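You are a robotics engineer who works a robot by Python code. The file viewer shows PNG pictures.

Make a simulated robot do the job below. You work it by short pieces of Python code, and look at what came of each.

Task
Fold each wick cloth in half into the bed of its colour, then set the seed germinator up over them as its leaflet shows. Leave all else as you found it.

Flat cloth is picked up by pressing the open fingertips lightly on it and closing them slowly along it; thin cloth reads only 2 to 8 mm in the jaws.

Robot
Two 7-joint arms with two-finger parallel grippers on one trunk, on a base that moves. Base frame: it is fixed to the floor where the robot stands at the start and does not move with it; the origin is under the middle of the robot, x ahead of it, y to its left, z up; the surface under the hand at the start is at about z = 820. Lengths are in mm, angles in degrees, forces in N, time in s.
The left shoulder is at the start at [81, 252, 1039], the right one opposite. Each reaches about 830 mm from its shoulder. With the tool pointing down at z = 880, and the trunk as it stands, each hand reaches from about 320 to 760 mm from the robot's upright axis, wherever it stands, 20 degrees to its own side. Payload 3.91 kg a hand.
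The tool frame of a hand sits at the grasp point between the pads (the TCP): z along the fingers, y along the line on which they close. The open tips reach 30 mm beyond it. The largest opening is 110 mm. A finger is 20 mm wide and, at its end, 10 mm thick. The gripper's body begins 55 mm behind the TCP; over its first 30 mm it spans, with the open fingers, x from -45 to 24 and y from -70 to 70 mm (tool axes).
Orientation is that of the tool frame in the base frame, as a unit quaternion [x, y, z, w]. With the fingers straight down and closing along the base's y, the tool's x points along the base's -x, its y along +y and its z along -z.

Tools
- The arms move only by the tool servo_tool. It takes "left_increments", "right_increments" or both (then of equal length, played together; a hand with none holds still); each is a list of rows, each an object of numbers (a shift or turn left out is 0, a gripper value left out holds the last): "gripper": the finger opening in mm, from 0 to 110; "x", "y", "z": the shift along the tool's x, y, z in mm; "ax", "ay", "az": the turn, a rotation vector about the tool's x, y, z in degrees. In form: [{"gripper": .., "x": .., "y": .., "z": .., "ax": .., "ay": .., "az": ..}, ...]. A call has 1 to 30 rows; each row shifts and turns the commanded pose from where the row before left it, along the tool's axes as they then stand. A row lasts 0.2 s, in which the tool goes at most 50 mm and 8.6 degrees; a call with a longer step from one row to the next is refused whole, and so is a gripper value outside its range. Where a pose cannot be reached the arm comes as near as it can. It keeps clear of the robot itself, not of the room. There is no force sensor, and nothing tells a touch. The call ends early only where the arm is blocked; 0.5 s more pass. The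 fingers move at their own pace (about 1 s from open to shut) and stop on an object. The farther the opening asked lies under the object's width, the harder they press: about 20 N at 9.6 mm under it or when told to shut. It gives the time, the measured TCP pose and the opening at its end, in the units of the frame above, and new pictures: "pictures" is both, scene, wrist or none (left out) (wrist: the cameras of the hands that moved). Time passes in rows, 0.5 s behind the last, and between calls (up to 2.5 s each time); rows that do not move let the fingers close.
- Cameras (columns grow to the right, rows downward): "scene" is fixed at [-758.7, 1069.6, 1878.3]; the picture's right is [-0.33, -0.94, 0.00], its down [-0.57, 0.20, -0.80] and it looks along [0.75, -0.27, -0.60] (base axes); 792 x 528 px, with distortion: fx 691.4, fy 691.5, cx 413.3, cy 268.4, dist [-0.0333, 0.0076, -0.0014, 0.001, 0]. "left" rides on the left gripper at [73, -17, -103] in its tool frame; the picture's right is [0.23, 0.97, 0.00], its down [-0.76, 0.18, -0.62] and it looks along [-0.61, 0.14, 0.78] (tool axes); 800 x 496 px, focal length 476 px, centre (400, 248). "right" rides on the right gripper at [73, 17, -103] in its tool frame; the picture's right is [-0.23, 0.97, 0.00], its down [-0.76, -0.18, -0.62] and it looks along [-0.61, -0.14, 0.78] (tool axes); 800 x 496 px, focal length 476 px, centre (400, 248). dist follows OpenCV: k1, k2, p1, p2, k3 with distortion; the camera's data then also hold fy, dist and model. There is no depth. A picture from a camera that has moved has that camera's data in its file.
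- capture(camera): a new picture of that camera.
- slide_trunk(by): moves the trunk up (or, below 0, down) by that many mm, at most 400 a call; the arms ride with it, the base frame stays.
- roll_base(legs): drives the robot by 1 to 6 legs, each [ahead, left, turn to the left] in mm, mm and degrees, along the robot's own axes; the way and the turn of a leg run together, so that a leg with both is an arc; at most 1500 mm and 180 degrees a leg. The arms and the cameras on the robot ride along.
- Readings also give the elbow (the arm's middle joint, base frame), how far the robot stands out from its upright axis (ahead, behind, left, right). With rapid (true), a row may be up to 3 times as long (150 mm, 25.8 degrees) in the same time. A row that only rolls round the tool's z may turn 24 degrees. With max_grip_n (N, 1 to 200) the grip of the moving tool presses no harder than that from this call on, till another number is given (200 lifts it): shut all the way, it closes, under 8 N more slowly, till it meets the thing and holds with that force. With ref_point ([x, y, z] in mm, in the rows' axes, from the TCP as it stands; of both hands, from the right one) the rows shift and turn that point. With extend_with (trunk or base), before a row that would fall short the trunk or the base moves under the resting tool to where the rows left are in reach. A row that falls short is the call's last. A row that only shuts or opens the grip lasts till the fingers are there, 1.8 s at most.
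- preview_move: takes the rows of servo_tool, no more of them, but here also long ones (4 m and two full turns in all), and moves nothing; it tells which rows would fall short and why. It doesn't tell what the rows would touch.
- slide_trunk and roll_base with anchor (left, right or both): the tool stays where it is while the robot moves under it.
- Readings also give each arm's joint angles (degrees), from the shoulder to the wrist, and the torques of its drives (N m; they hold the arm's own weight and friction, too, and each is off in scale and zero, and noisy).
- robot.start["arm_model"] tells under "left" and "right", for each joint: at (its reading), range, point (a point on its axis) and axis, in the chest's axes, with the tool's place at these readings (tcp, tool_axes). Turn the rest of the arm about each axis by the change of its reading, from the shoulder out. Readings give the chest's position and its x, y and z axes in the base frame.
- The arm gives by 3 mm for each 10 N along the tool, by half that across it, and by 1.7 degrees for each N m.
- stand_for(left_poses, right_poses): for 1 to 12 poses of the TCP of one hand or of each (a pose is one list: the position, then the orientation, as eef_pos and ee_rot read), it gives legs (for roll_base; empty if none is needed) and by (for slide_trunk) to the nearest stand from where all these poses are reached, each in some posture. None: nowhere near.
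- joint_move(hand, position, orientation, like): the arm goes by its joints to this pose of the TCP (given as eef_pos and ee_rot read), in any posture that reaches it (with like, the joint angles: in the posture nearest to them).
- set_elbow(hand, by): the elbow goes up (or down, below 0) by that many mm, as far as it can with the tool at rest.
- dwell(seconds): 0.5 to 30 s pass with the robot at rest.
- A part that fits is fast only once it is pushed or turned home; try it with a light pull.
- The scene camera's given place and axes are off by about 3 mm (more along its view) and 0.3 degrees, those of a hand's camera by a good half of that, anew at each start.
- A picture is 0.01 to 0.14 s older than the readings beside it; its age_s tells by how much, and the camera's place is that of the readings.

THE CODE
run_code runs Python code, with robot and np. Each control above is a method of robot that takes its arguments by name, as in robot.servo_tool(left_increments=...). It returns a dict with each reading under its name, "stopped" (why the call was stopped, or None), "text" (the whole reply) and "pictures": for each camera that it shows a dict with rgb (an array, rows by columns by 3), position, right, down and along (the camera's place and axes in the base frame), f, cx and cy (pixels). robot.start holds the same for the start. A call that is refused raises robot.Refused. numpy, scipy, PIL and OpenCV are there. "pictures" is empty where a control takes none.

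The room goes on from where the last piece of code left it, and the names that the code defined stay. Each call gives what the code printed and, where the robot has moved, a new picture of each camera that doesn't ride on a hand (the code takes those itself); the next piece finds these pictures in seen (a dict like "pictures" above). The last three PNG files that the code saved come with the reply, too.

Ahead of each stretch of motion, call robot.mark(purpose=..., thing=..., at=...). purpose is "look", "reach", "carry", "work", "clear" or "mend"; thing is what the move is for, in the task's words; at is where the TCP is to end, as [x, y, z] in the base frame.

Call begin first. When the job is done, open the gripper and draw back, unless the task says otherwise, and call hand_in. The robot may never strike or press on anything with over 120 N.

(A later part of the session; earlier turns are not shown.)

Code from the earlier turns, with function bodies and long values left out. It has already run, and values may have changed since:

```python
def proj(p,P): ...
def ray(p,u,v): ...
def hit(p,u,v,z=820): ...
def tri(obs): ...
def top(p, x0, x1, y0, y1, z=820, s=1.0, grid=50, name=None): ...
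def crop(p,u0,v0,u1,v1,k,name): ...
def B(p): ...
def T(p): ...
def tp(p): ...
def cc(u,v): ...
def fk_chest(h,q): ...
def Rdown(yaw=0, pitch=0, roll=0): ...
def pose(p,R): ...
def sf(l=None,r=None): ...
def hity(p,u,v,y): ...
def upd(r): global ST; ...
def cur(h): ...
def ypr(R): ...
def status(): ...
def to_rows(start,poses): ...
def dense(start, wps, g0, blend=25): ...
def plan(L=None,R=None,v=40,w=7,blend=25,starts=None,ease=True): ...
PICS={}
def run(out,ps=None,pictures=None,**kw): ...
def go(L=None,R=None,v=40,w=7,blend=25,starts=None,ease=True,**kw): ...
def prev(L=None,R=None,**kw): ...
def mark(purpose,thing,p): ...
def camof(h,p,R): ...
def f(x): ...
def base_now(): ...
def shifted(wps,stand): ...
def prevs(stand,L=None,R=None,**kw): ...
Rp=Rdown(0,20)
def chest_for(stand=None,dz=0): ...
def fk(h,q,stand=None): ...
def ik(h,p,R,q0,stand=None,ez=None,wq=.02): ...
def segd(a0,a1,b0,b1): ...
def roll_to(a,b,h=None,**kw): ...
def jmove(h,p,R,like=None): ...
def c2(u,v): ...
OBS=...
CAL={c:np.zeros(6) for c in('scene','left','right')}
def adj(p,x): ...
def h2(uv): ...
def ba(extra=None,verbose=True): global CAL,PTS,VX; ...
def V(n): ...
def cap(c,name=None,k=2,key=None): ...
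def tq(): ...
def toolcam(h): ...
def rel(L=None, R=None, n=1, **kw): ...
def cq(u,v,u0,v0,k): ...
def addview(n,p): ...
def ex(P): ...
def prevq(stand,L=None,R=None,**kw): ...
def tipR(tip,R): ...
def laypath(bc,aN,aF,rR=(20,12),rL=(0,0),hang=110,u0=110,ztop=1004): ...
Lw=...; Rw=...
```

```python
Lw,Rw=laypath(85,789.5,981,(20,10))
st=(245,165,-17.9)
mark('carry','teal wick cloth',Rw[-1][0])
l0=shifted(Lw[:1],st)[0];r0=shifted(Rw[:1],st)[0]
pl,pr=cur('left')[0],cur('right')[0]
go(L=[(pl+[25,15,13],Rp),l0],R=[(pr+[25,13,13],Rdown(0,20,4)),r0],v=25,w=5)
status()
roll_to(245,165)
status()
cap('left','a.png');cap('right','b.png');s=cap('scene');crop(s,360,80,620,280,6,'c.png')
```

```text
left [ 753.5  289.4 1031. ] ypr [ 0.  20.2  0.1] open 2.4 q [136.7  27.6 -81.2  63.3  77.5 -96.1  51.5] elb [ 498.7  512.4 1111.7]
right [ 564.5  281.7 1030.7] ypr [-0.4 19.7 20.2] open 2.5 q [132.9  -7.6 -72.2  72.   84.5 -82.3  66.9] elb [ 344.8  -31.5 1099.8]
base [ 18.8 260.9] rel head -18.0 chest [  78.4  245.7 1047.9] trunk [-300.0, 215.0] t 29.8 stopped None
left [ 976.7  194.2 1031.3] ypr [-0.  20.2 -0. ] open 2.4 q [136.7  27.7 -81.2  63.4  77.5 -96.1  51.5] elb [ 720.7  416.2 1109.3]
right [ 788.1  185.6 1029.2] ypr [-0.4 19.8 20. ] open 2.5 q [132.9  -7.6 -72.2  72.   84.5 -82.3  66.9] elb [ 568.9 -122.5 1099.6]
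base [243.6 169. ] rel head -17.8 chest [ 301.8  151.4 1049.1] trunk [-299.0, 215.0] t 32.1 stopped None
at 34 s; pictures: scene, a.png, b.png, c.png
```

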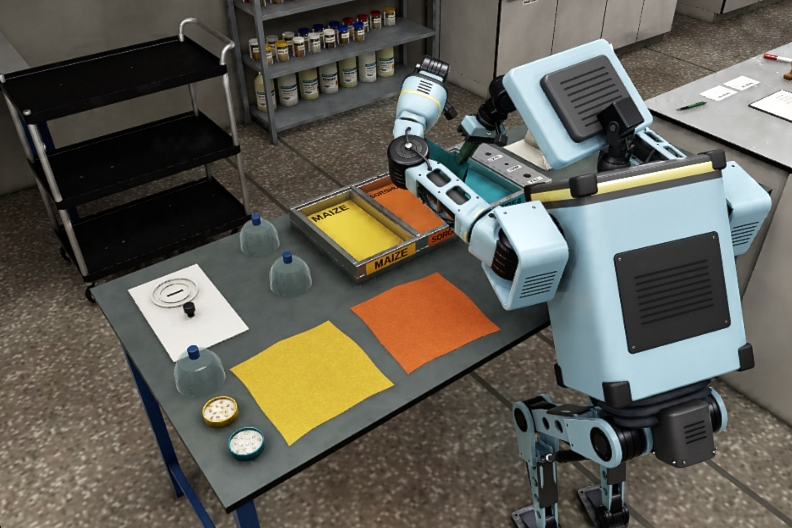

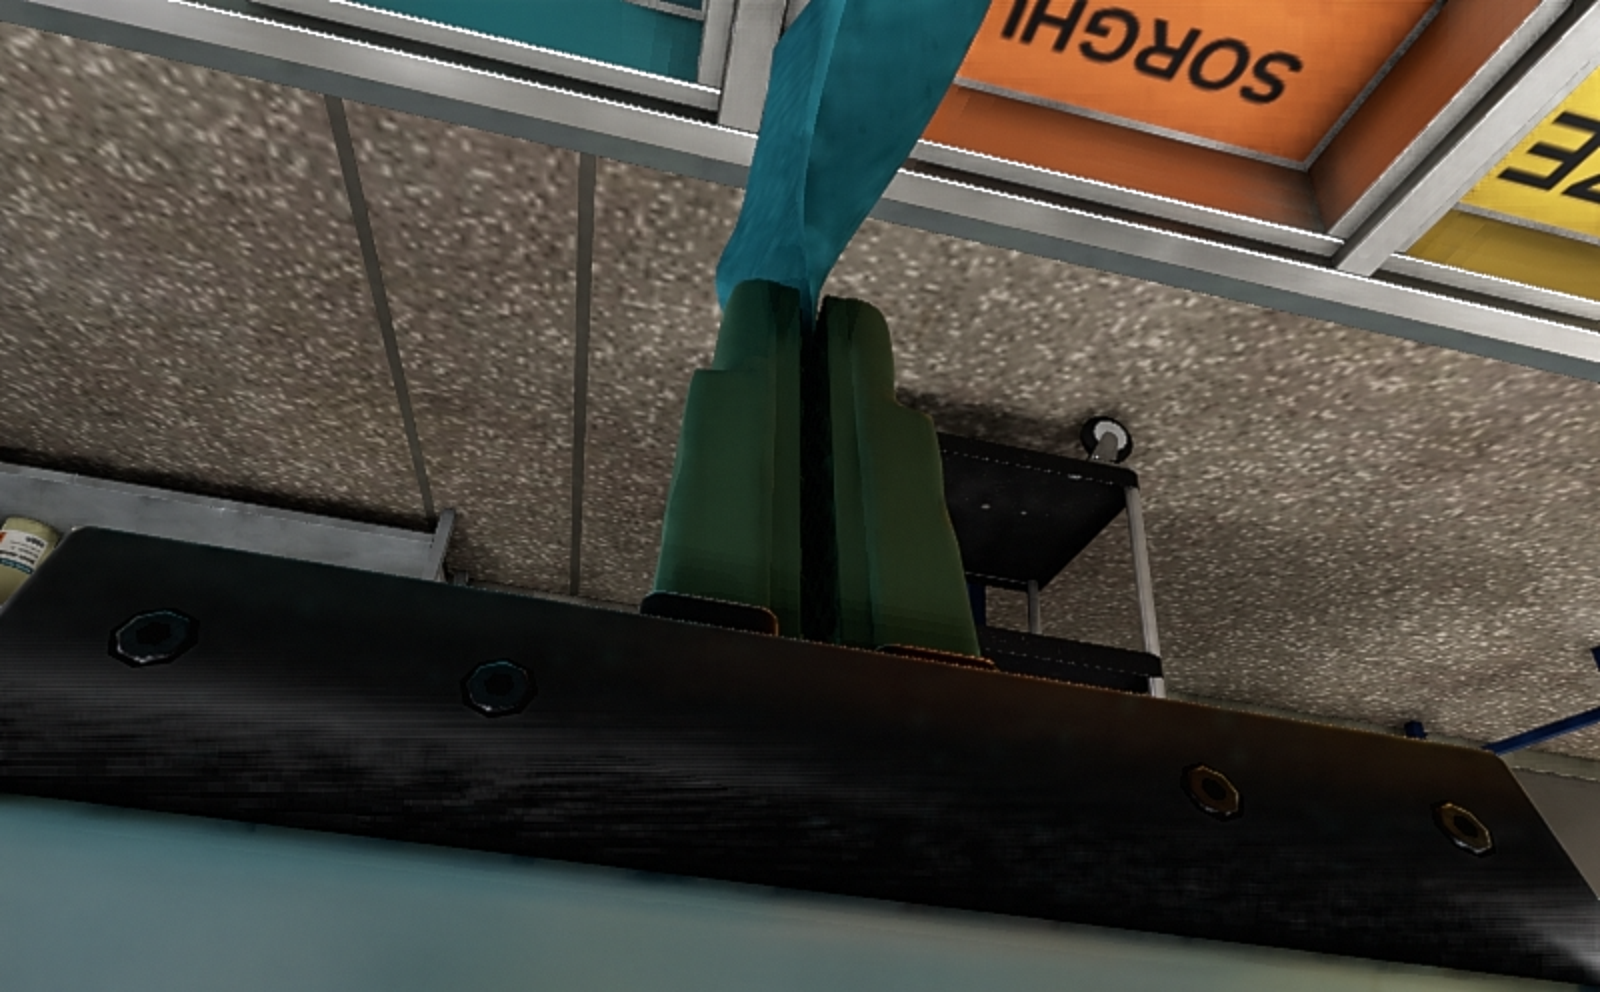

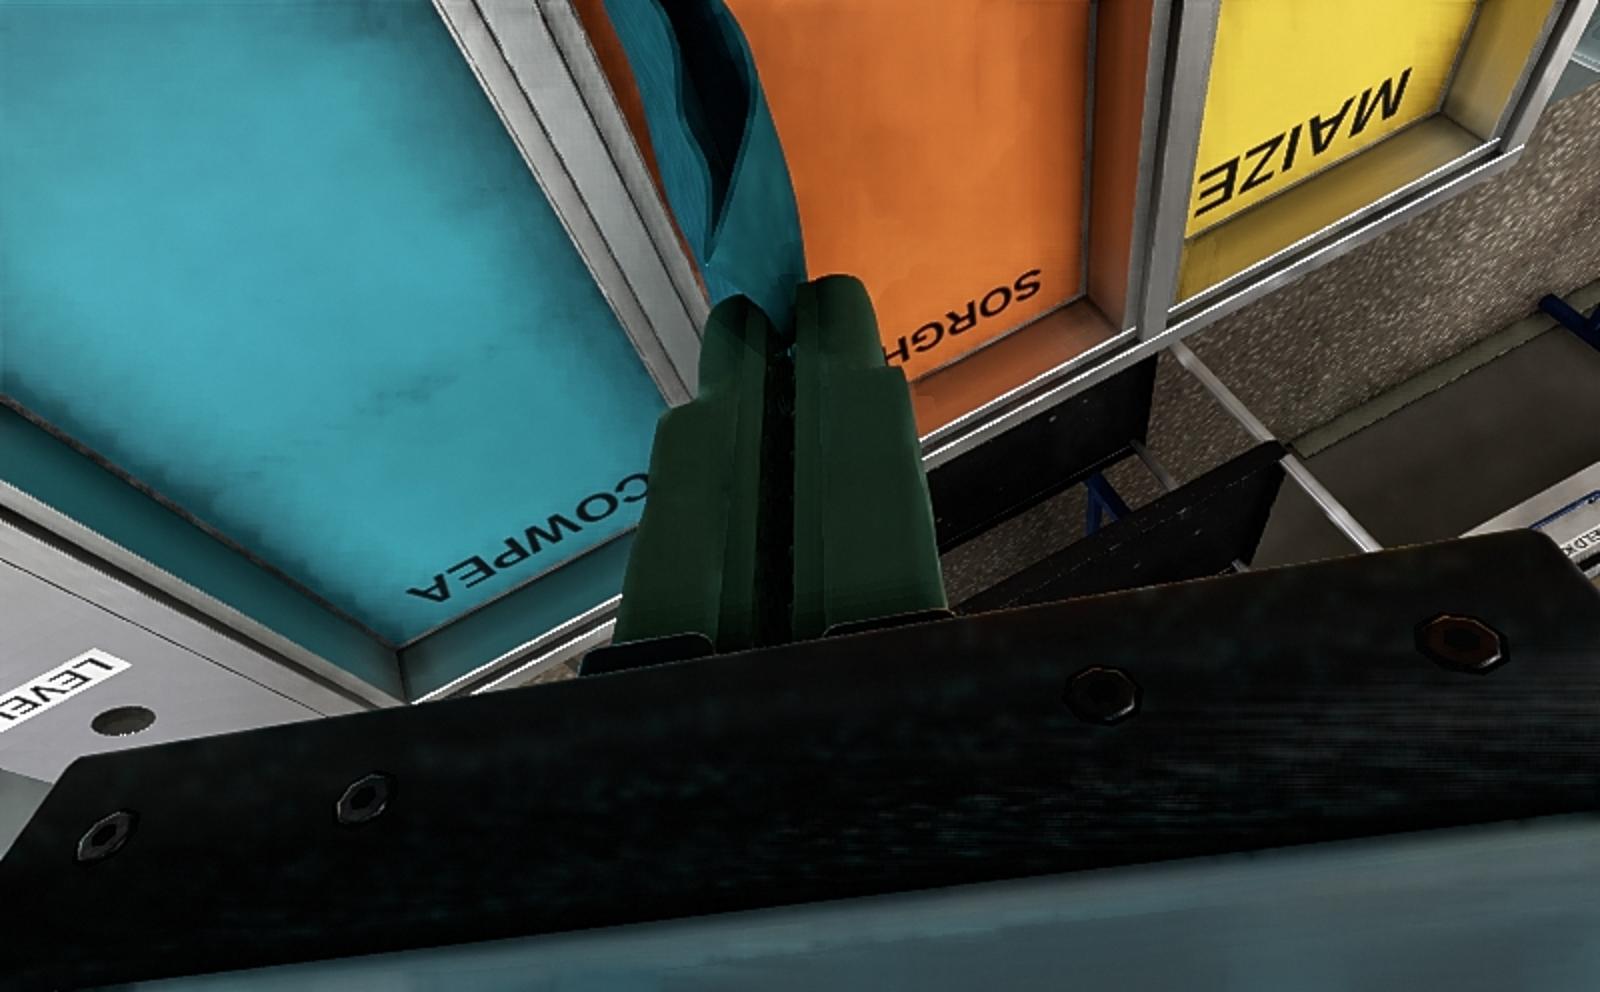

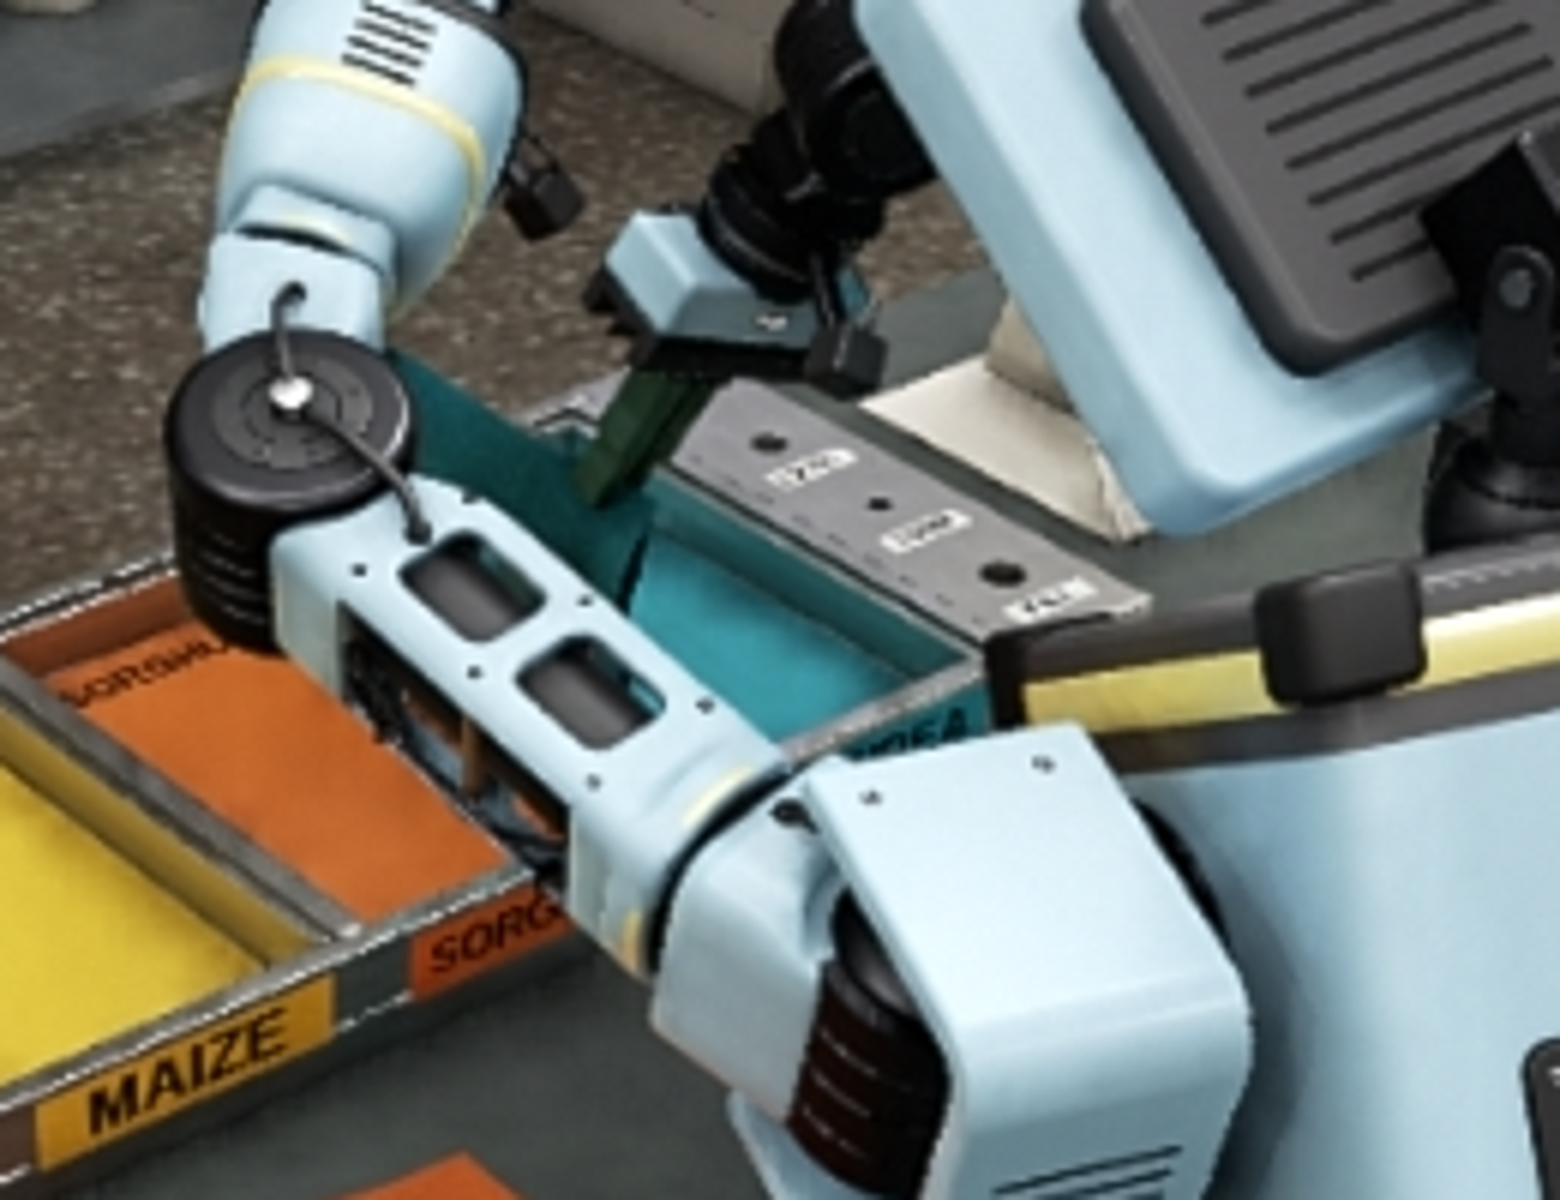

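```python
L6=PICS['left'];R6=PICS['right'];addview('L6',L6);addview('R6',R6)
OBS['flT'].update(R6=(400,648));OBS['hL'].update(R6=(123,720))
OBS['flO']=dict(L6=(1307,172),R6=(1087,296))
OBS['ldO']=dict(L6=(1331,236),R6=(1123,331))
OBS['rcO']=dict(L6=(1336,266),R6=(1140,342))
OBS['flY']=dict(R6=(1441,113),L5=(1192,664))
OBS.pop('cTL');OBS.pop('p2FR')
ba(ex,False)
for n in('flT','flO','ldO','rcO','flY','hL','hT','hF'):print(n,PTS[n])
print(CAL,VX['L6'],VX['R6'])
print(prevq((*base_now()[0],base_now()[1]),L=Lw[1:],R=Rw[1:],v=14))
```

```text
flT [1035.4    6.5  849.5]
flO [1034.1  356.6  850.8]
ldO [1035.   359.   877.1]
rcO [1040.9  364.1  882.4]
flY [1046.3  559.9  841.7]
hL [955.  -57.1 880.3]
hT [874.8 -57.2 880.2]
hF [790.4 -57.9 880.2]
{'scene': array([-0. , -0.5,  1.9, -0.4, -0.1, -0.1]), 'left': array([ 1.2, -0.9, -2.8, -0.1,  0.2, -0.1]), 'right': array([ 1. ,  0.2, -1.1, -0.1,  0.1, -0.1])} [-0.2 -0.2  0.1  0.  -0.  -0. ] [-0.2  0.2 -0.3 -0.  -0.   0. ]
17 rows: every row is in reach
at 34 s; pictures: scene
```

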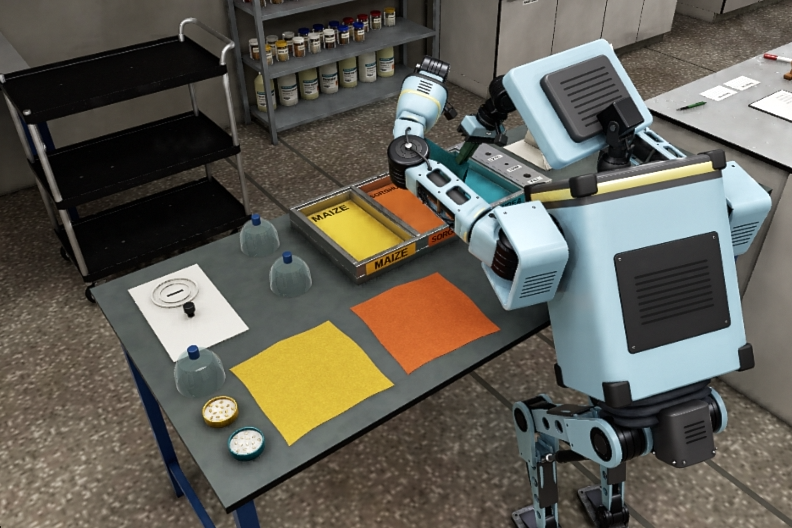

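```python
def laypath(bc,aN,aF,rR=(20,10),rL=(0,0),hang=110,u0=110,ztop=1004,uend=-46):
    pts=[(u0,ztop,0),(u0,886+hang,0),(95,866+hang,0),(80,856+hang,0),(45,835+hang,0),(5,805+hang,.3),(-25,882,.7),(uend,860,1)]
    L=[];R=[]
    for u,z,k in pts:
        L.append(tipR((aF+10.26,bc+u,z+1.8),Rdown(0,20,rL[0]+(rL[1]-rL[0])*k)))
        R.append(tipR((aN+10.26,bc+u,z+1.8),Rdown(0,20,rR[0]+(rR[1]-rR[0])*k)))
    return L,R
Lw,Rw=laypath(86,790,980)
mark('work','teal wick cloth',Rw[-1][0])
go(L=Lw[1:],R=Rw[1:],v=14)
status();tq()
cap('left','a.png');cap('right','b.png');s=cap('scene');crop(s,360,80,620,280,6,'c.png')
```

```text
left [983.4  41.6 890.8] ypr [-0. 20. -0.] open 2.4 q [125.1   2.4 -85.2  38.   71.  -82.   53.9] elb [ 710.6  268.4 1048.6]
right [789.8  36.  889.3] ypr [ 0.3 19.8 10.3] open 2.5 q [120.5  13.4 -81.2  90.5  75.  -79.3  60.7] elb [ 544.9 -240.5 1024.7]
base [243.9 168.9] rel head -17.8 chest [ 302.3  151.2 1049.3] trunk [-299.0, 215.0] t 37.6 stopped None
left tq [30.38, 0.72, 6.51, 0.44, -0.63, 0.53, 0.06]
right tq [18.23, -0.04, 7.89, 0.57, -0.01, 0.42, 0.28]
at 38 s; pictures: scene, a.png, b.png, c.png
```

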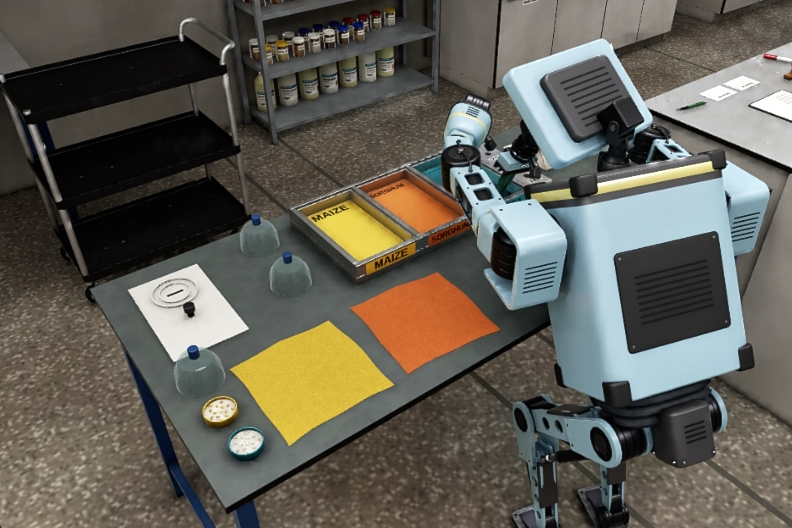

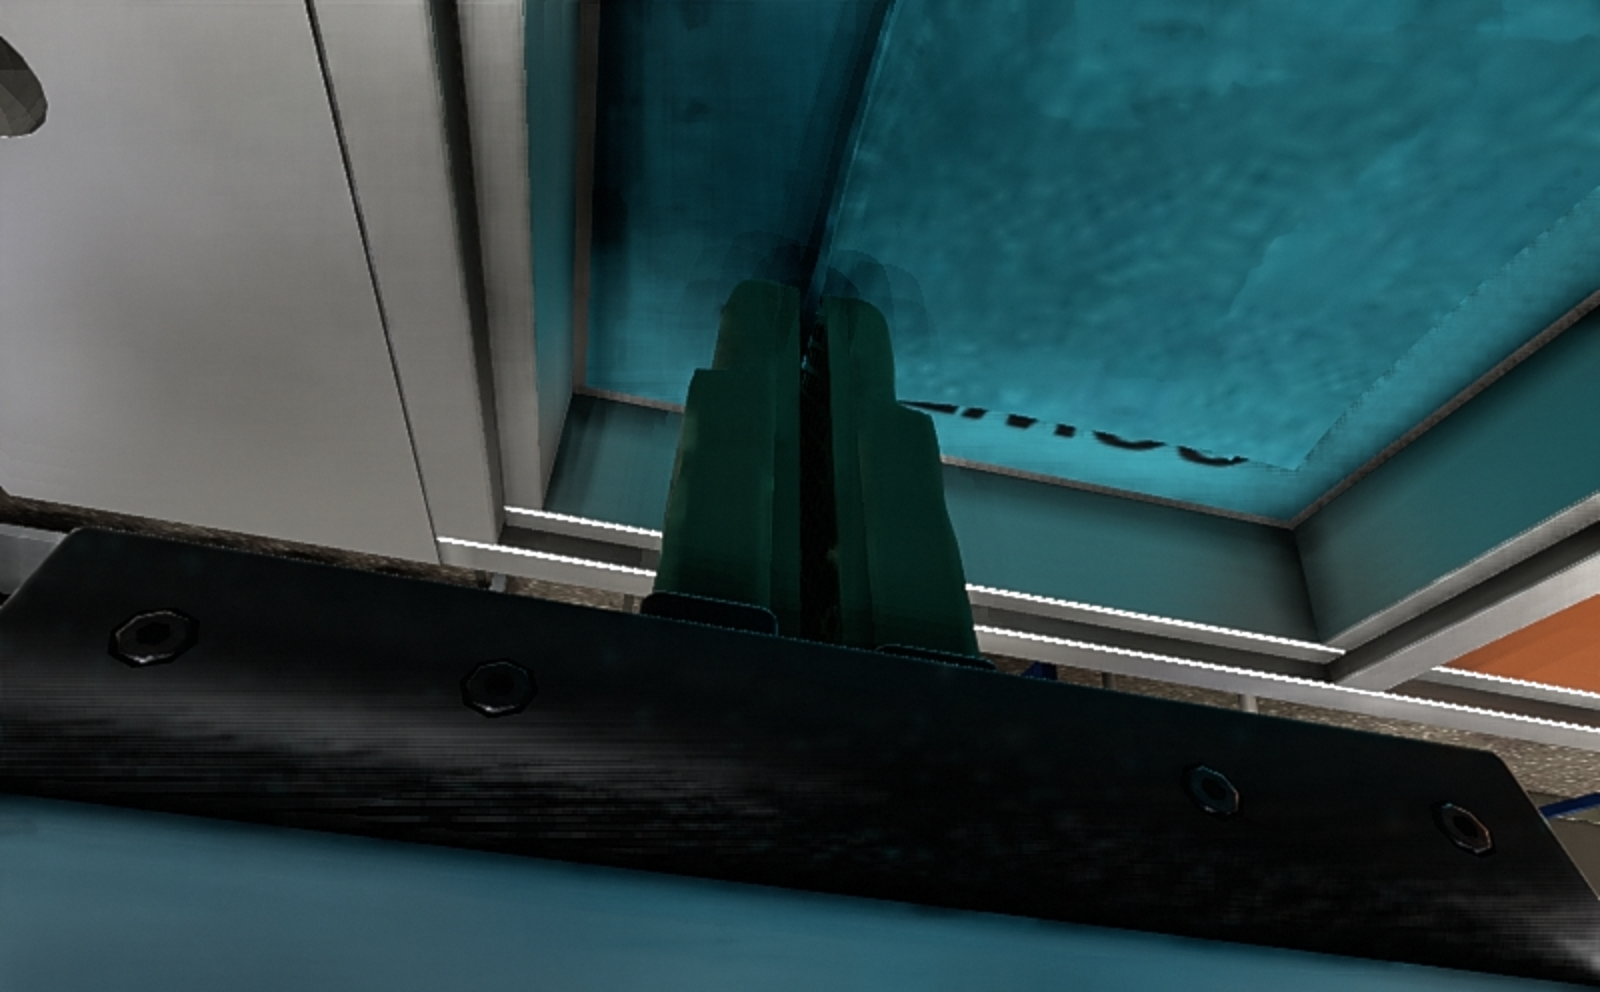

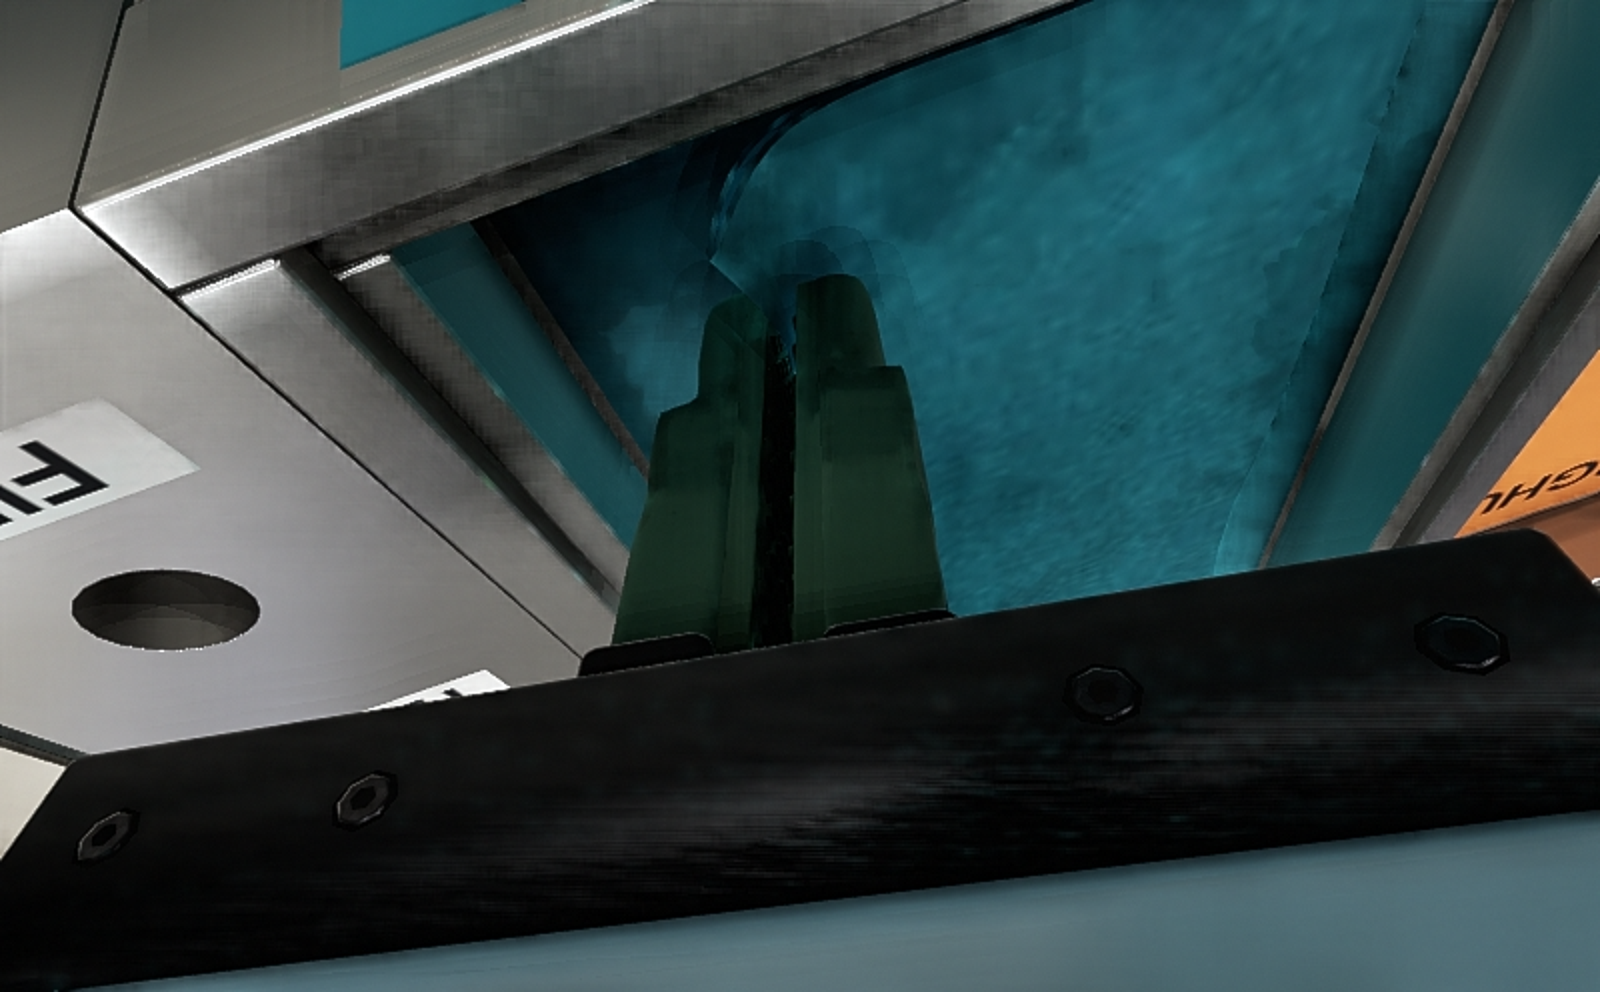

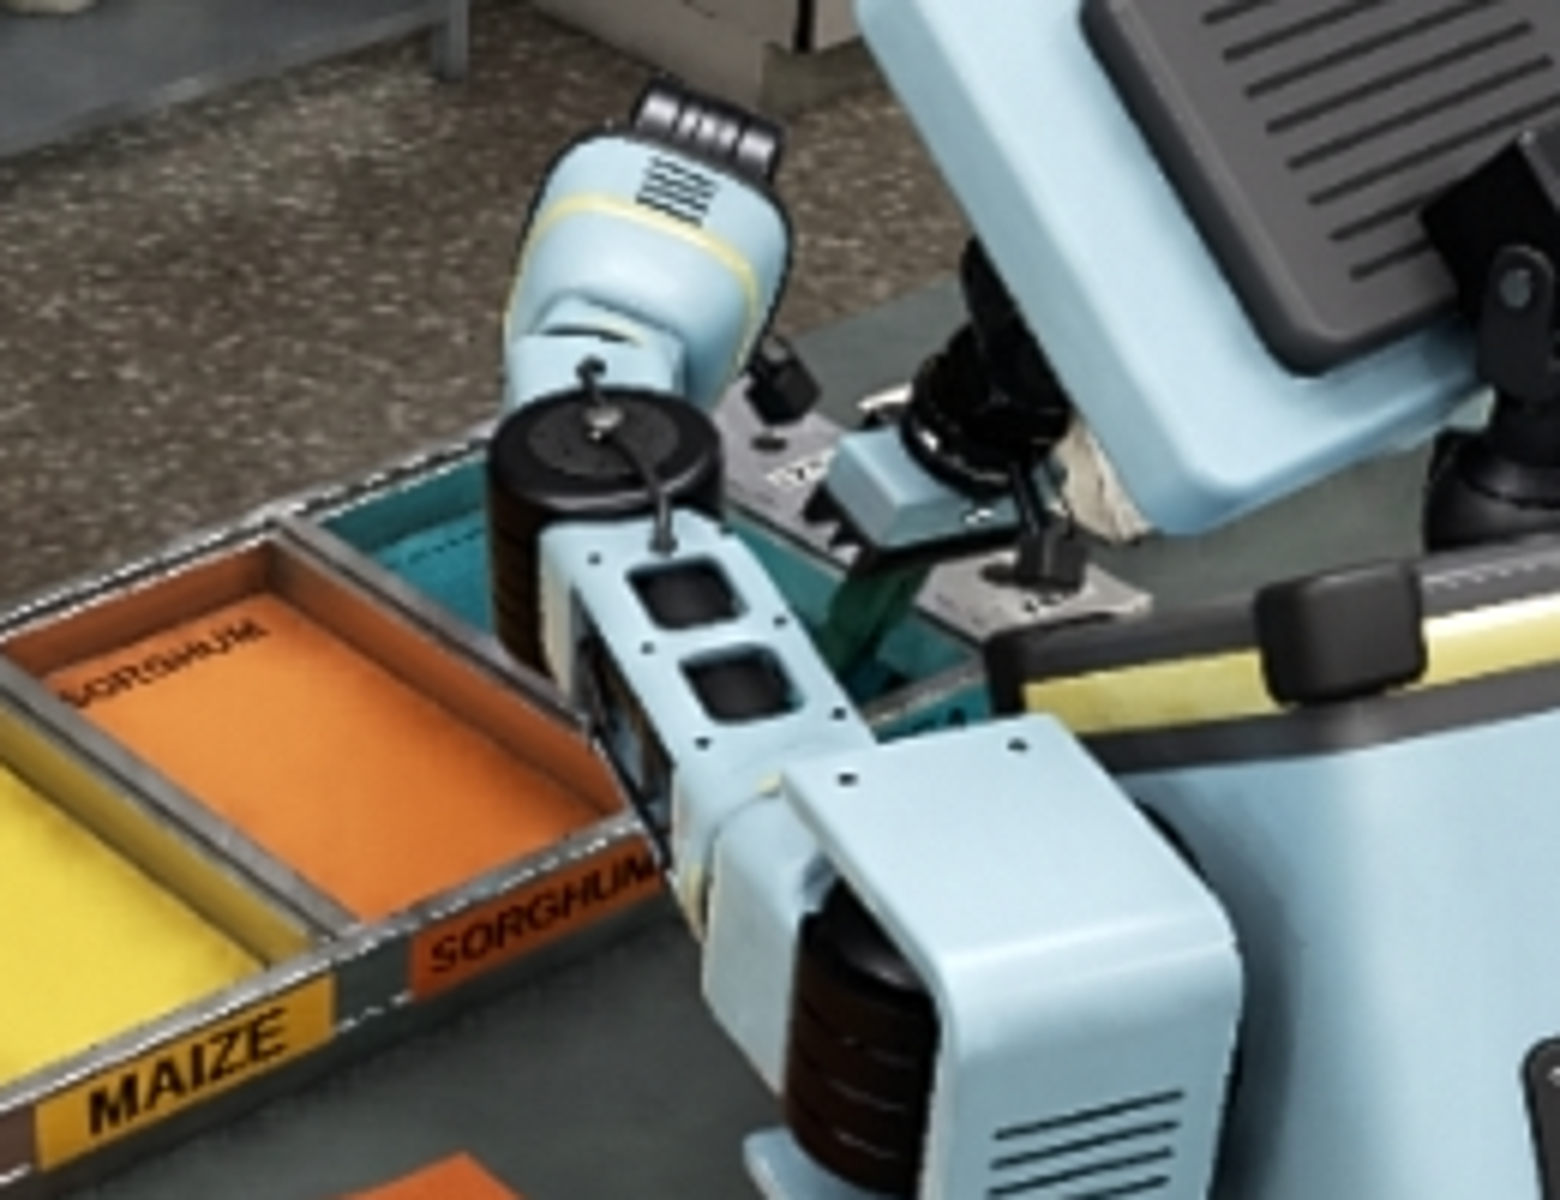

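```python
pl,Rl=cur('left');pr,Rr=cur('right')
mark('clear','teal wick cloth',pr+[-20,20,80])
rows=[dict(gripper=16.)]
run(dict(left_increments=rows,right_increments=rows))
go(L=[(pl+[0,-5,25],Rl,16),(pl+[-30,25,70],Rp,40)],R=[(pr+[0,-5,25],Rr,16),(pr+[-30,30,70],Rp,40)],v=20,blend=12)
status()
cap('left','a.png');cap('right','b.png');top(PICS['right'],740,1060,-20,220,z=852,s=3,grid=20,name='c.png');
```

```text
left [950.7  62.7 961.3] ypr [-0.1 20.2  0.1] open 39.5 q [130.9  11.3 -83.6  55.9  73.7 -91.   61. ] elb [ 722.6  319.6 1083.5]
right [759.1  66.6 960.7] ypr [-0.5 20.  -0. ] open 40.3 q [131.1   6.5 -81.3  91.4  79.  -91.6  67. ] elb [ 555.4 -204.2 1085. ]
base [243.9 168.8] rel head -17.8 chest [ 304.5  150.3 1048.8] trunk [-299.0, 215.0] t 40.2 stopped None
at 40 s; pictures: scene, a.png, b.png, c.png
```

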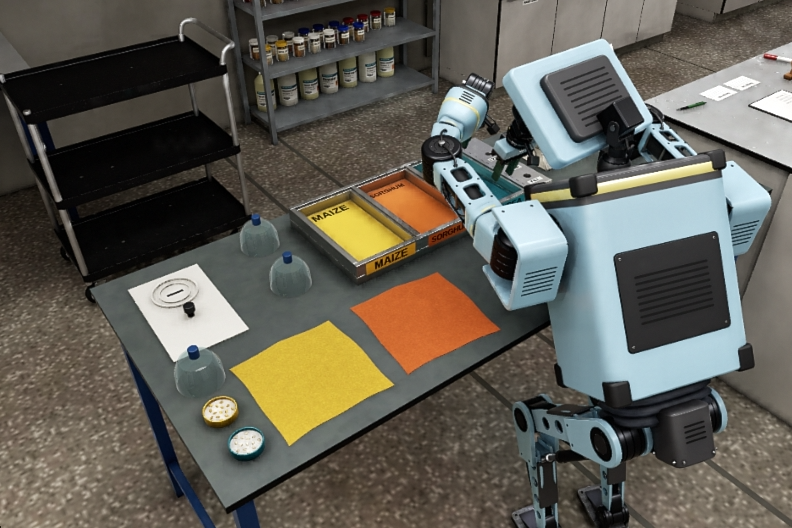

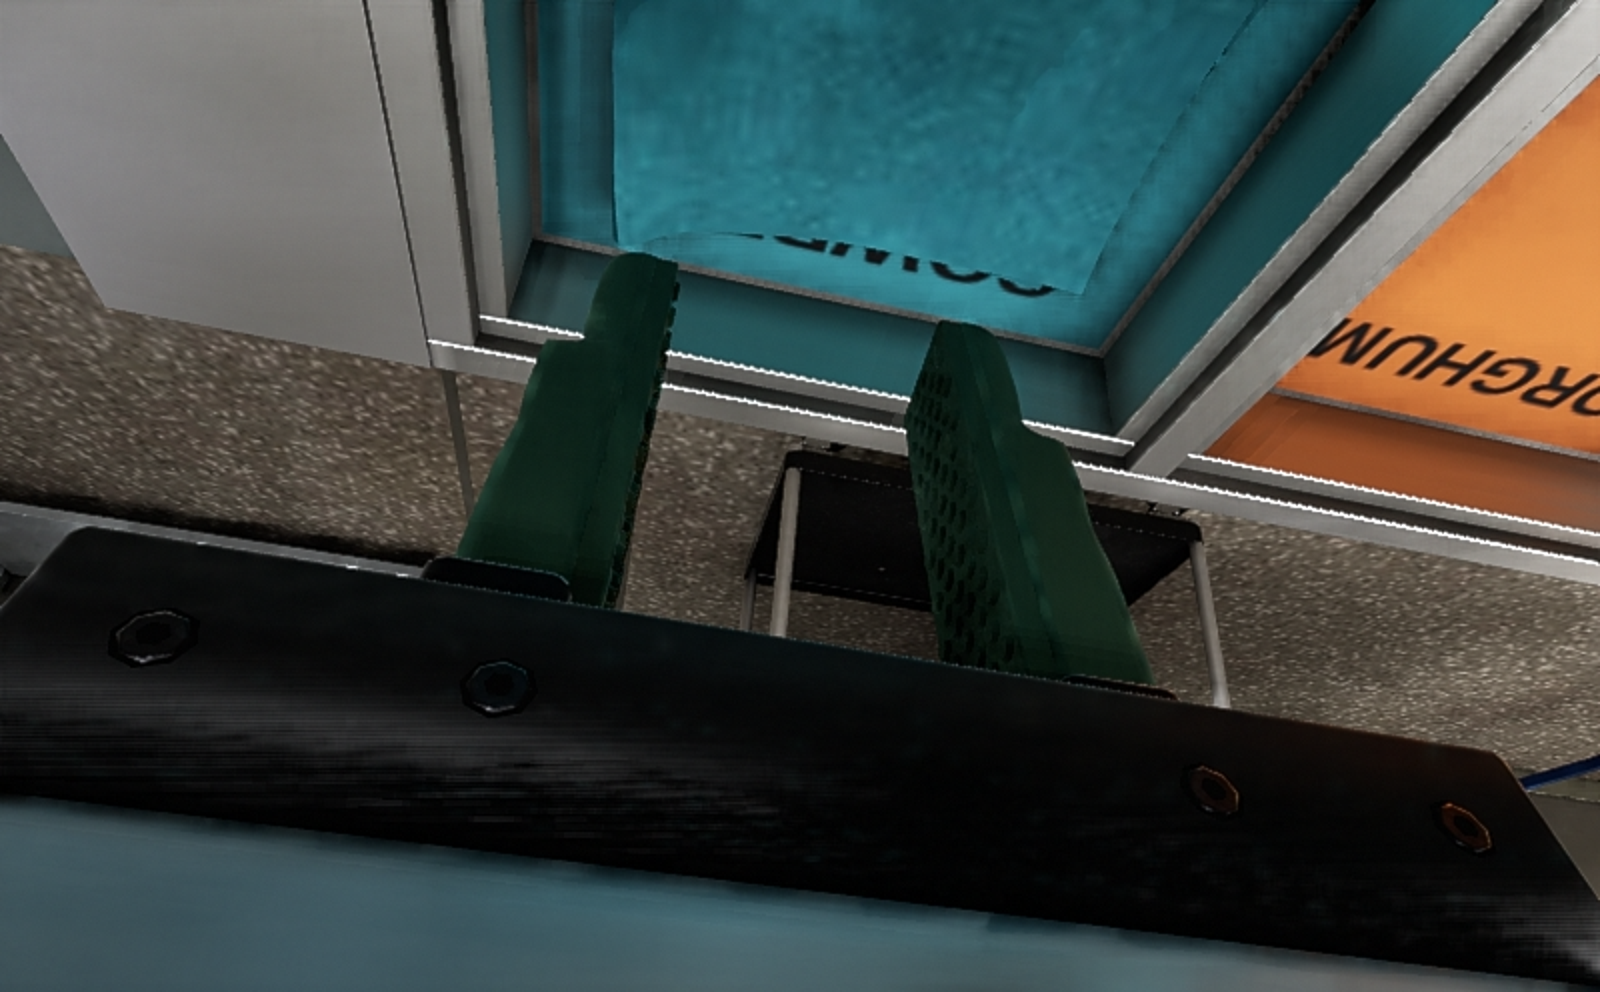

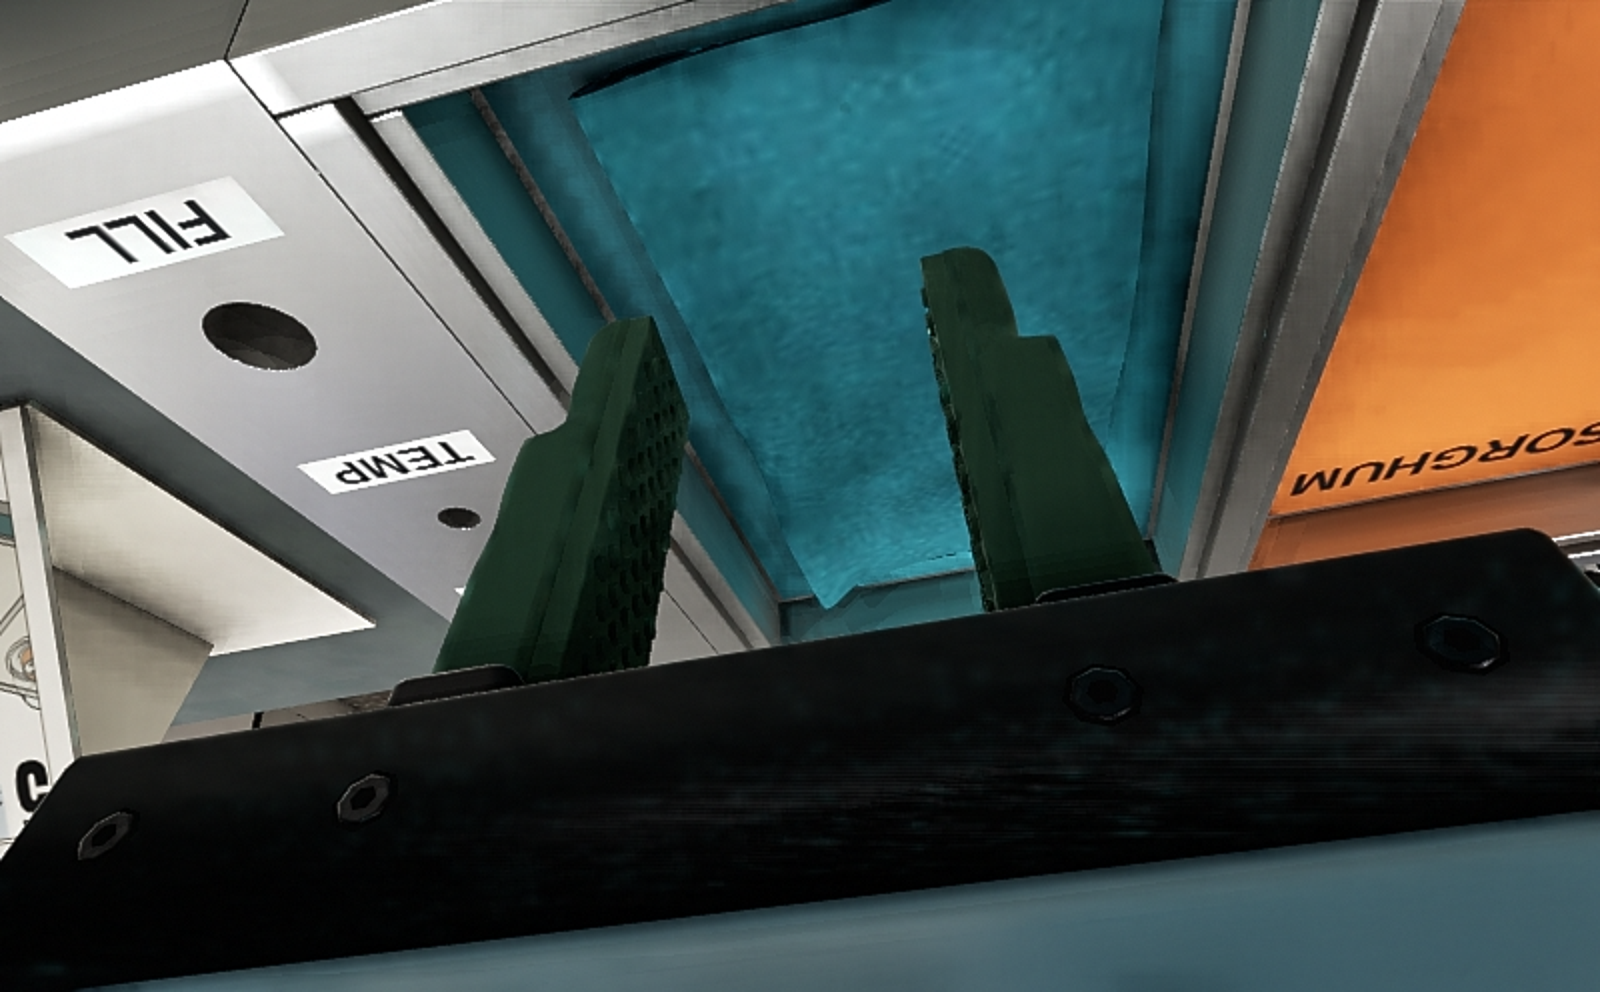

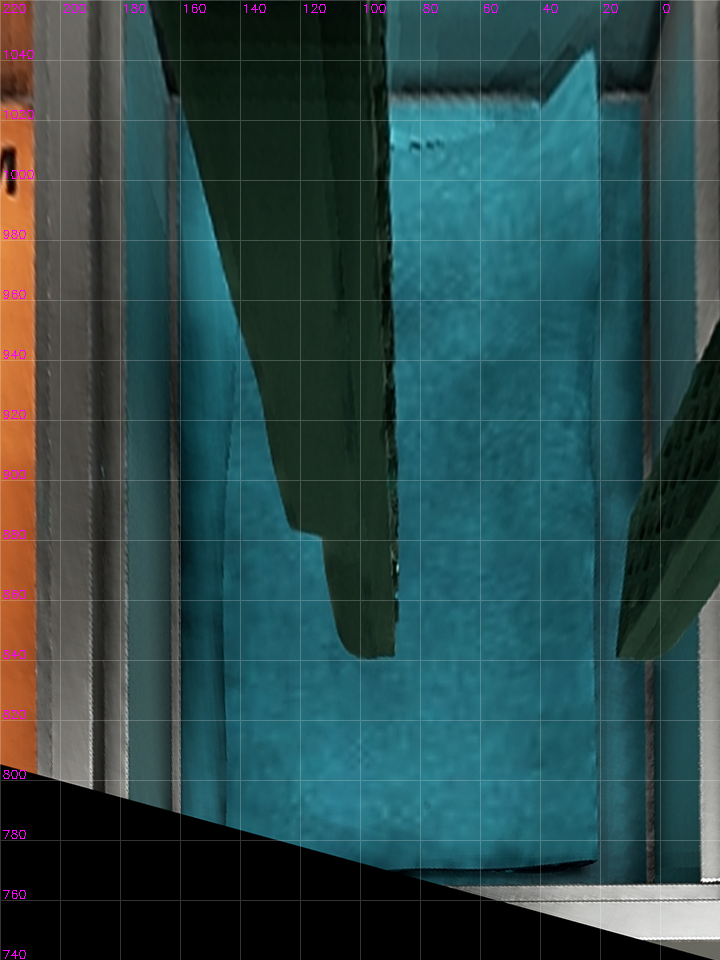

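```python
L7=PICS['left'];R7=PICS['right']
print(tri([(R7,*h2((827,607))),(L7,*h2((624,247)))]))
a=top(V('L1'),380,700,360,960,z=823.3,s=2.5,grid=20,name='a.png')
top(V('S0'),380,700,360,1100,z=823.3,s=2.1,grid=20,name='b.png');
```

```text
(array([1019. ,   27.7,  862.9]), [0.802188044893881, 0.8021880448939386])
at 40 s; pictures: a.png, b.png
```

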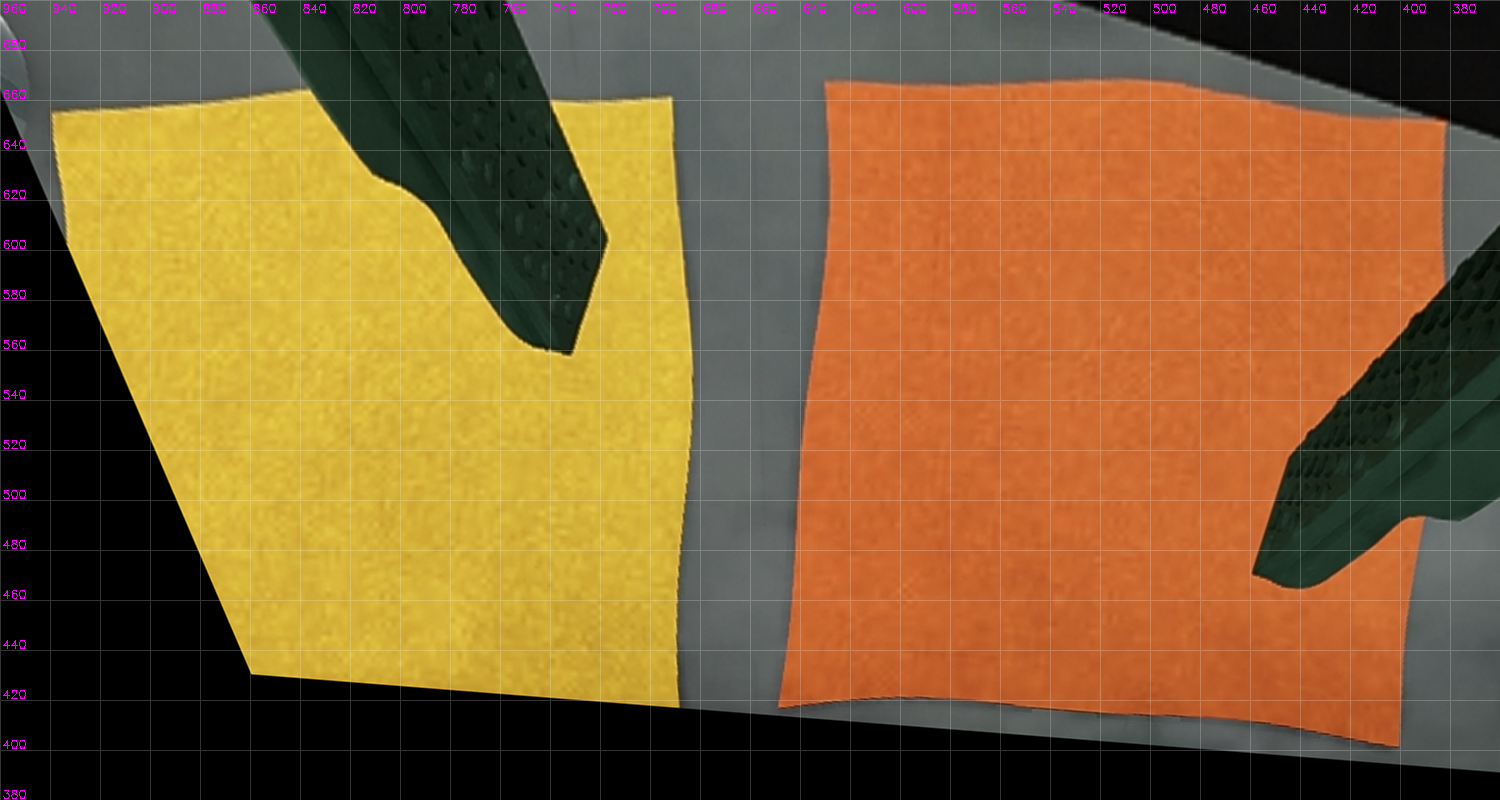

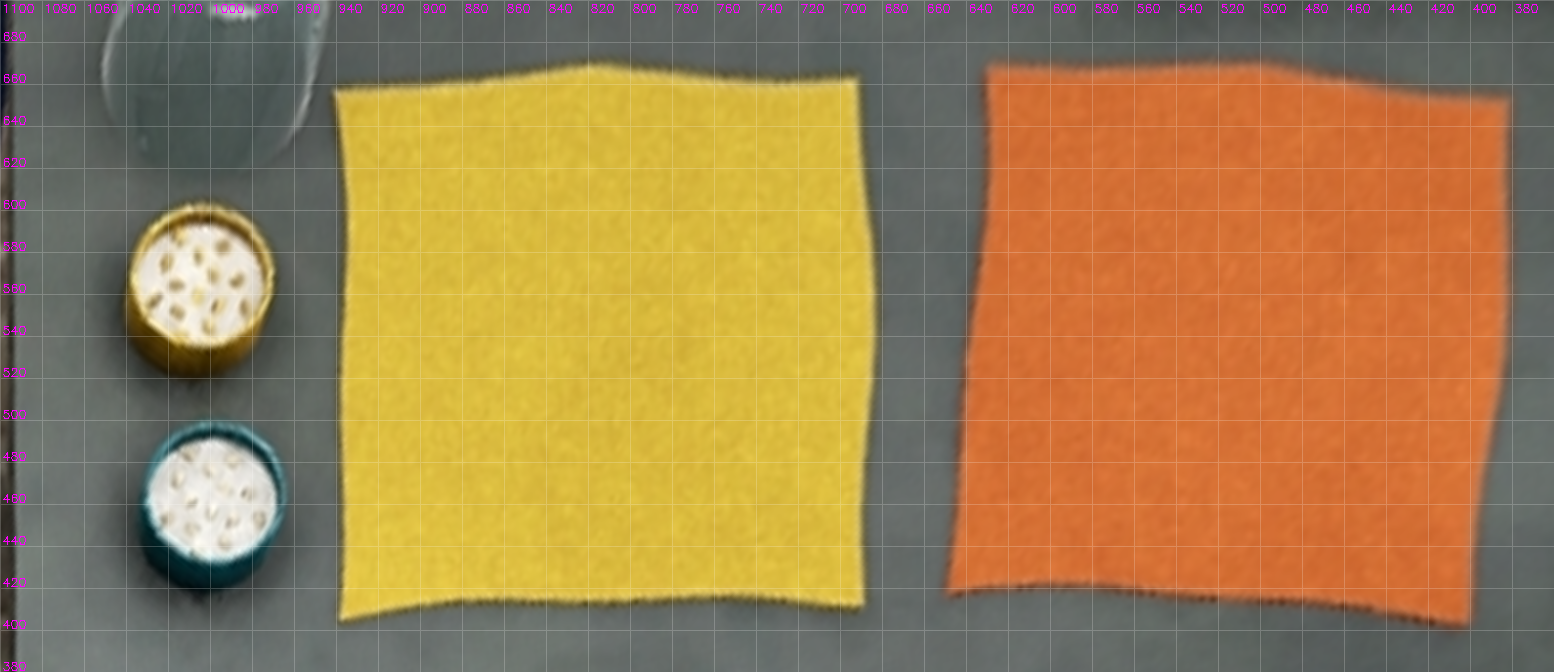

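```python
def pinch(name,ca,cb,yaw):
    d=np.array([np.cos(np.radians(yaw)),np.sin(np.radians(yaw)),0])*95.;c=np.array([ca,cb,0.]);Ry=Rdown(yaw,20)
    pl,pr=c+d,c-d;Z=lambda z:np.array([0,0,z])
    go(L=[(pl+Z(895),Ry,50),(pl+Z(859),Ry,50)],R=[(pr+Z(895),Ry,50),(pr+Z(859),Ry,50)],v=30)
    go(L=[(pl+Z(850.5),Ry)],R=[(pr+Z(850.5),Ry)],v=4.5,ease=False)
    status();tq()
def shut(name):
    mark('work',name,cur('right')[0])
    rows=[dict(gripper=float(g),z=.03) for g in (45,40,35,30,25,20,15,10,5,0)]+[dict(gripper=0.)]
    run(dict(left_increments=rows,right_increments=rows));status()
mark('reach','orange wick cloth',(439,521,853))
roll_to(20,562)
pinch('orange wick cloth',534,513.5,-4.5)
cap('left','a.png');cap('right','b.png');
```

```text
left [629.5 505.8 851.9] ypr [-4.3 20.3 -0.3] open 49.7 q [120.3  29.5 -86.5  96.1  67.4 -88.3  80.3] elb [ 505.4  811.6 1020.4]
right [439.7 519.9 851.8] ypr [-4.4 19.7 -0. ] open 49.8 q [122.8   1.  -90.2 108.1  69.4 -91.2  93.3] elb [ 341.4  220.1 1034.5]
base [ 18.3 558.2] rel head -17.8 chest [  78.2  543.4 1048.3] trunk [-299.0, 215.0] t 46.5 stopped None
left tq [22.63, -0.08, 9.67, 0.25, 0.12, 0.27, 0.12]
right tq [13.89, -0.26, 6.58, -0.15, -0.05, 0.3, 0.26]
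at 46 s; pictures: scene, a.png, b.png
```

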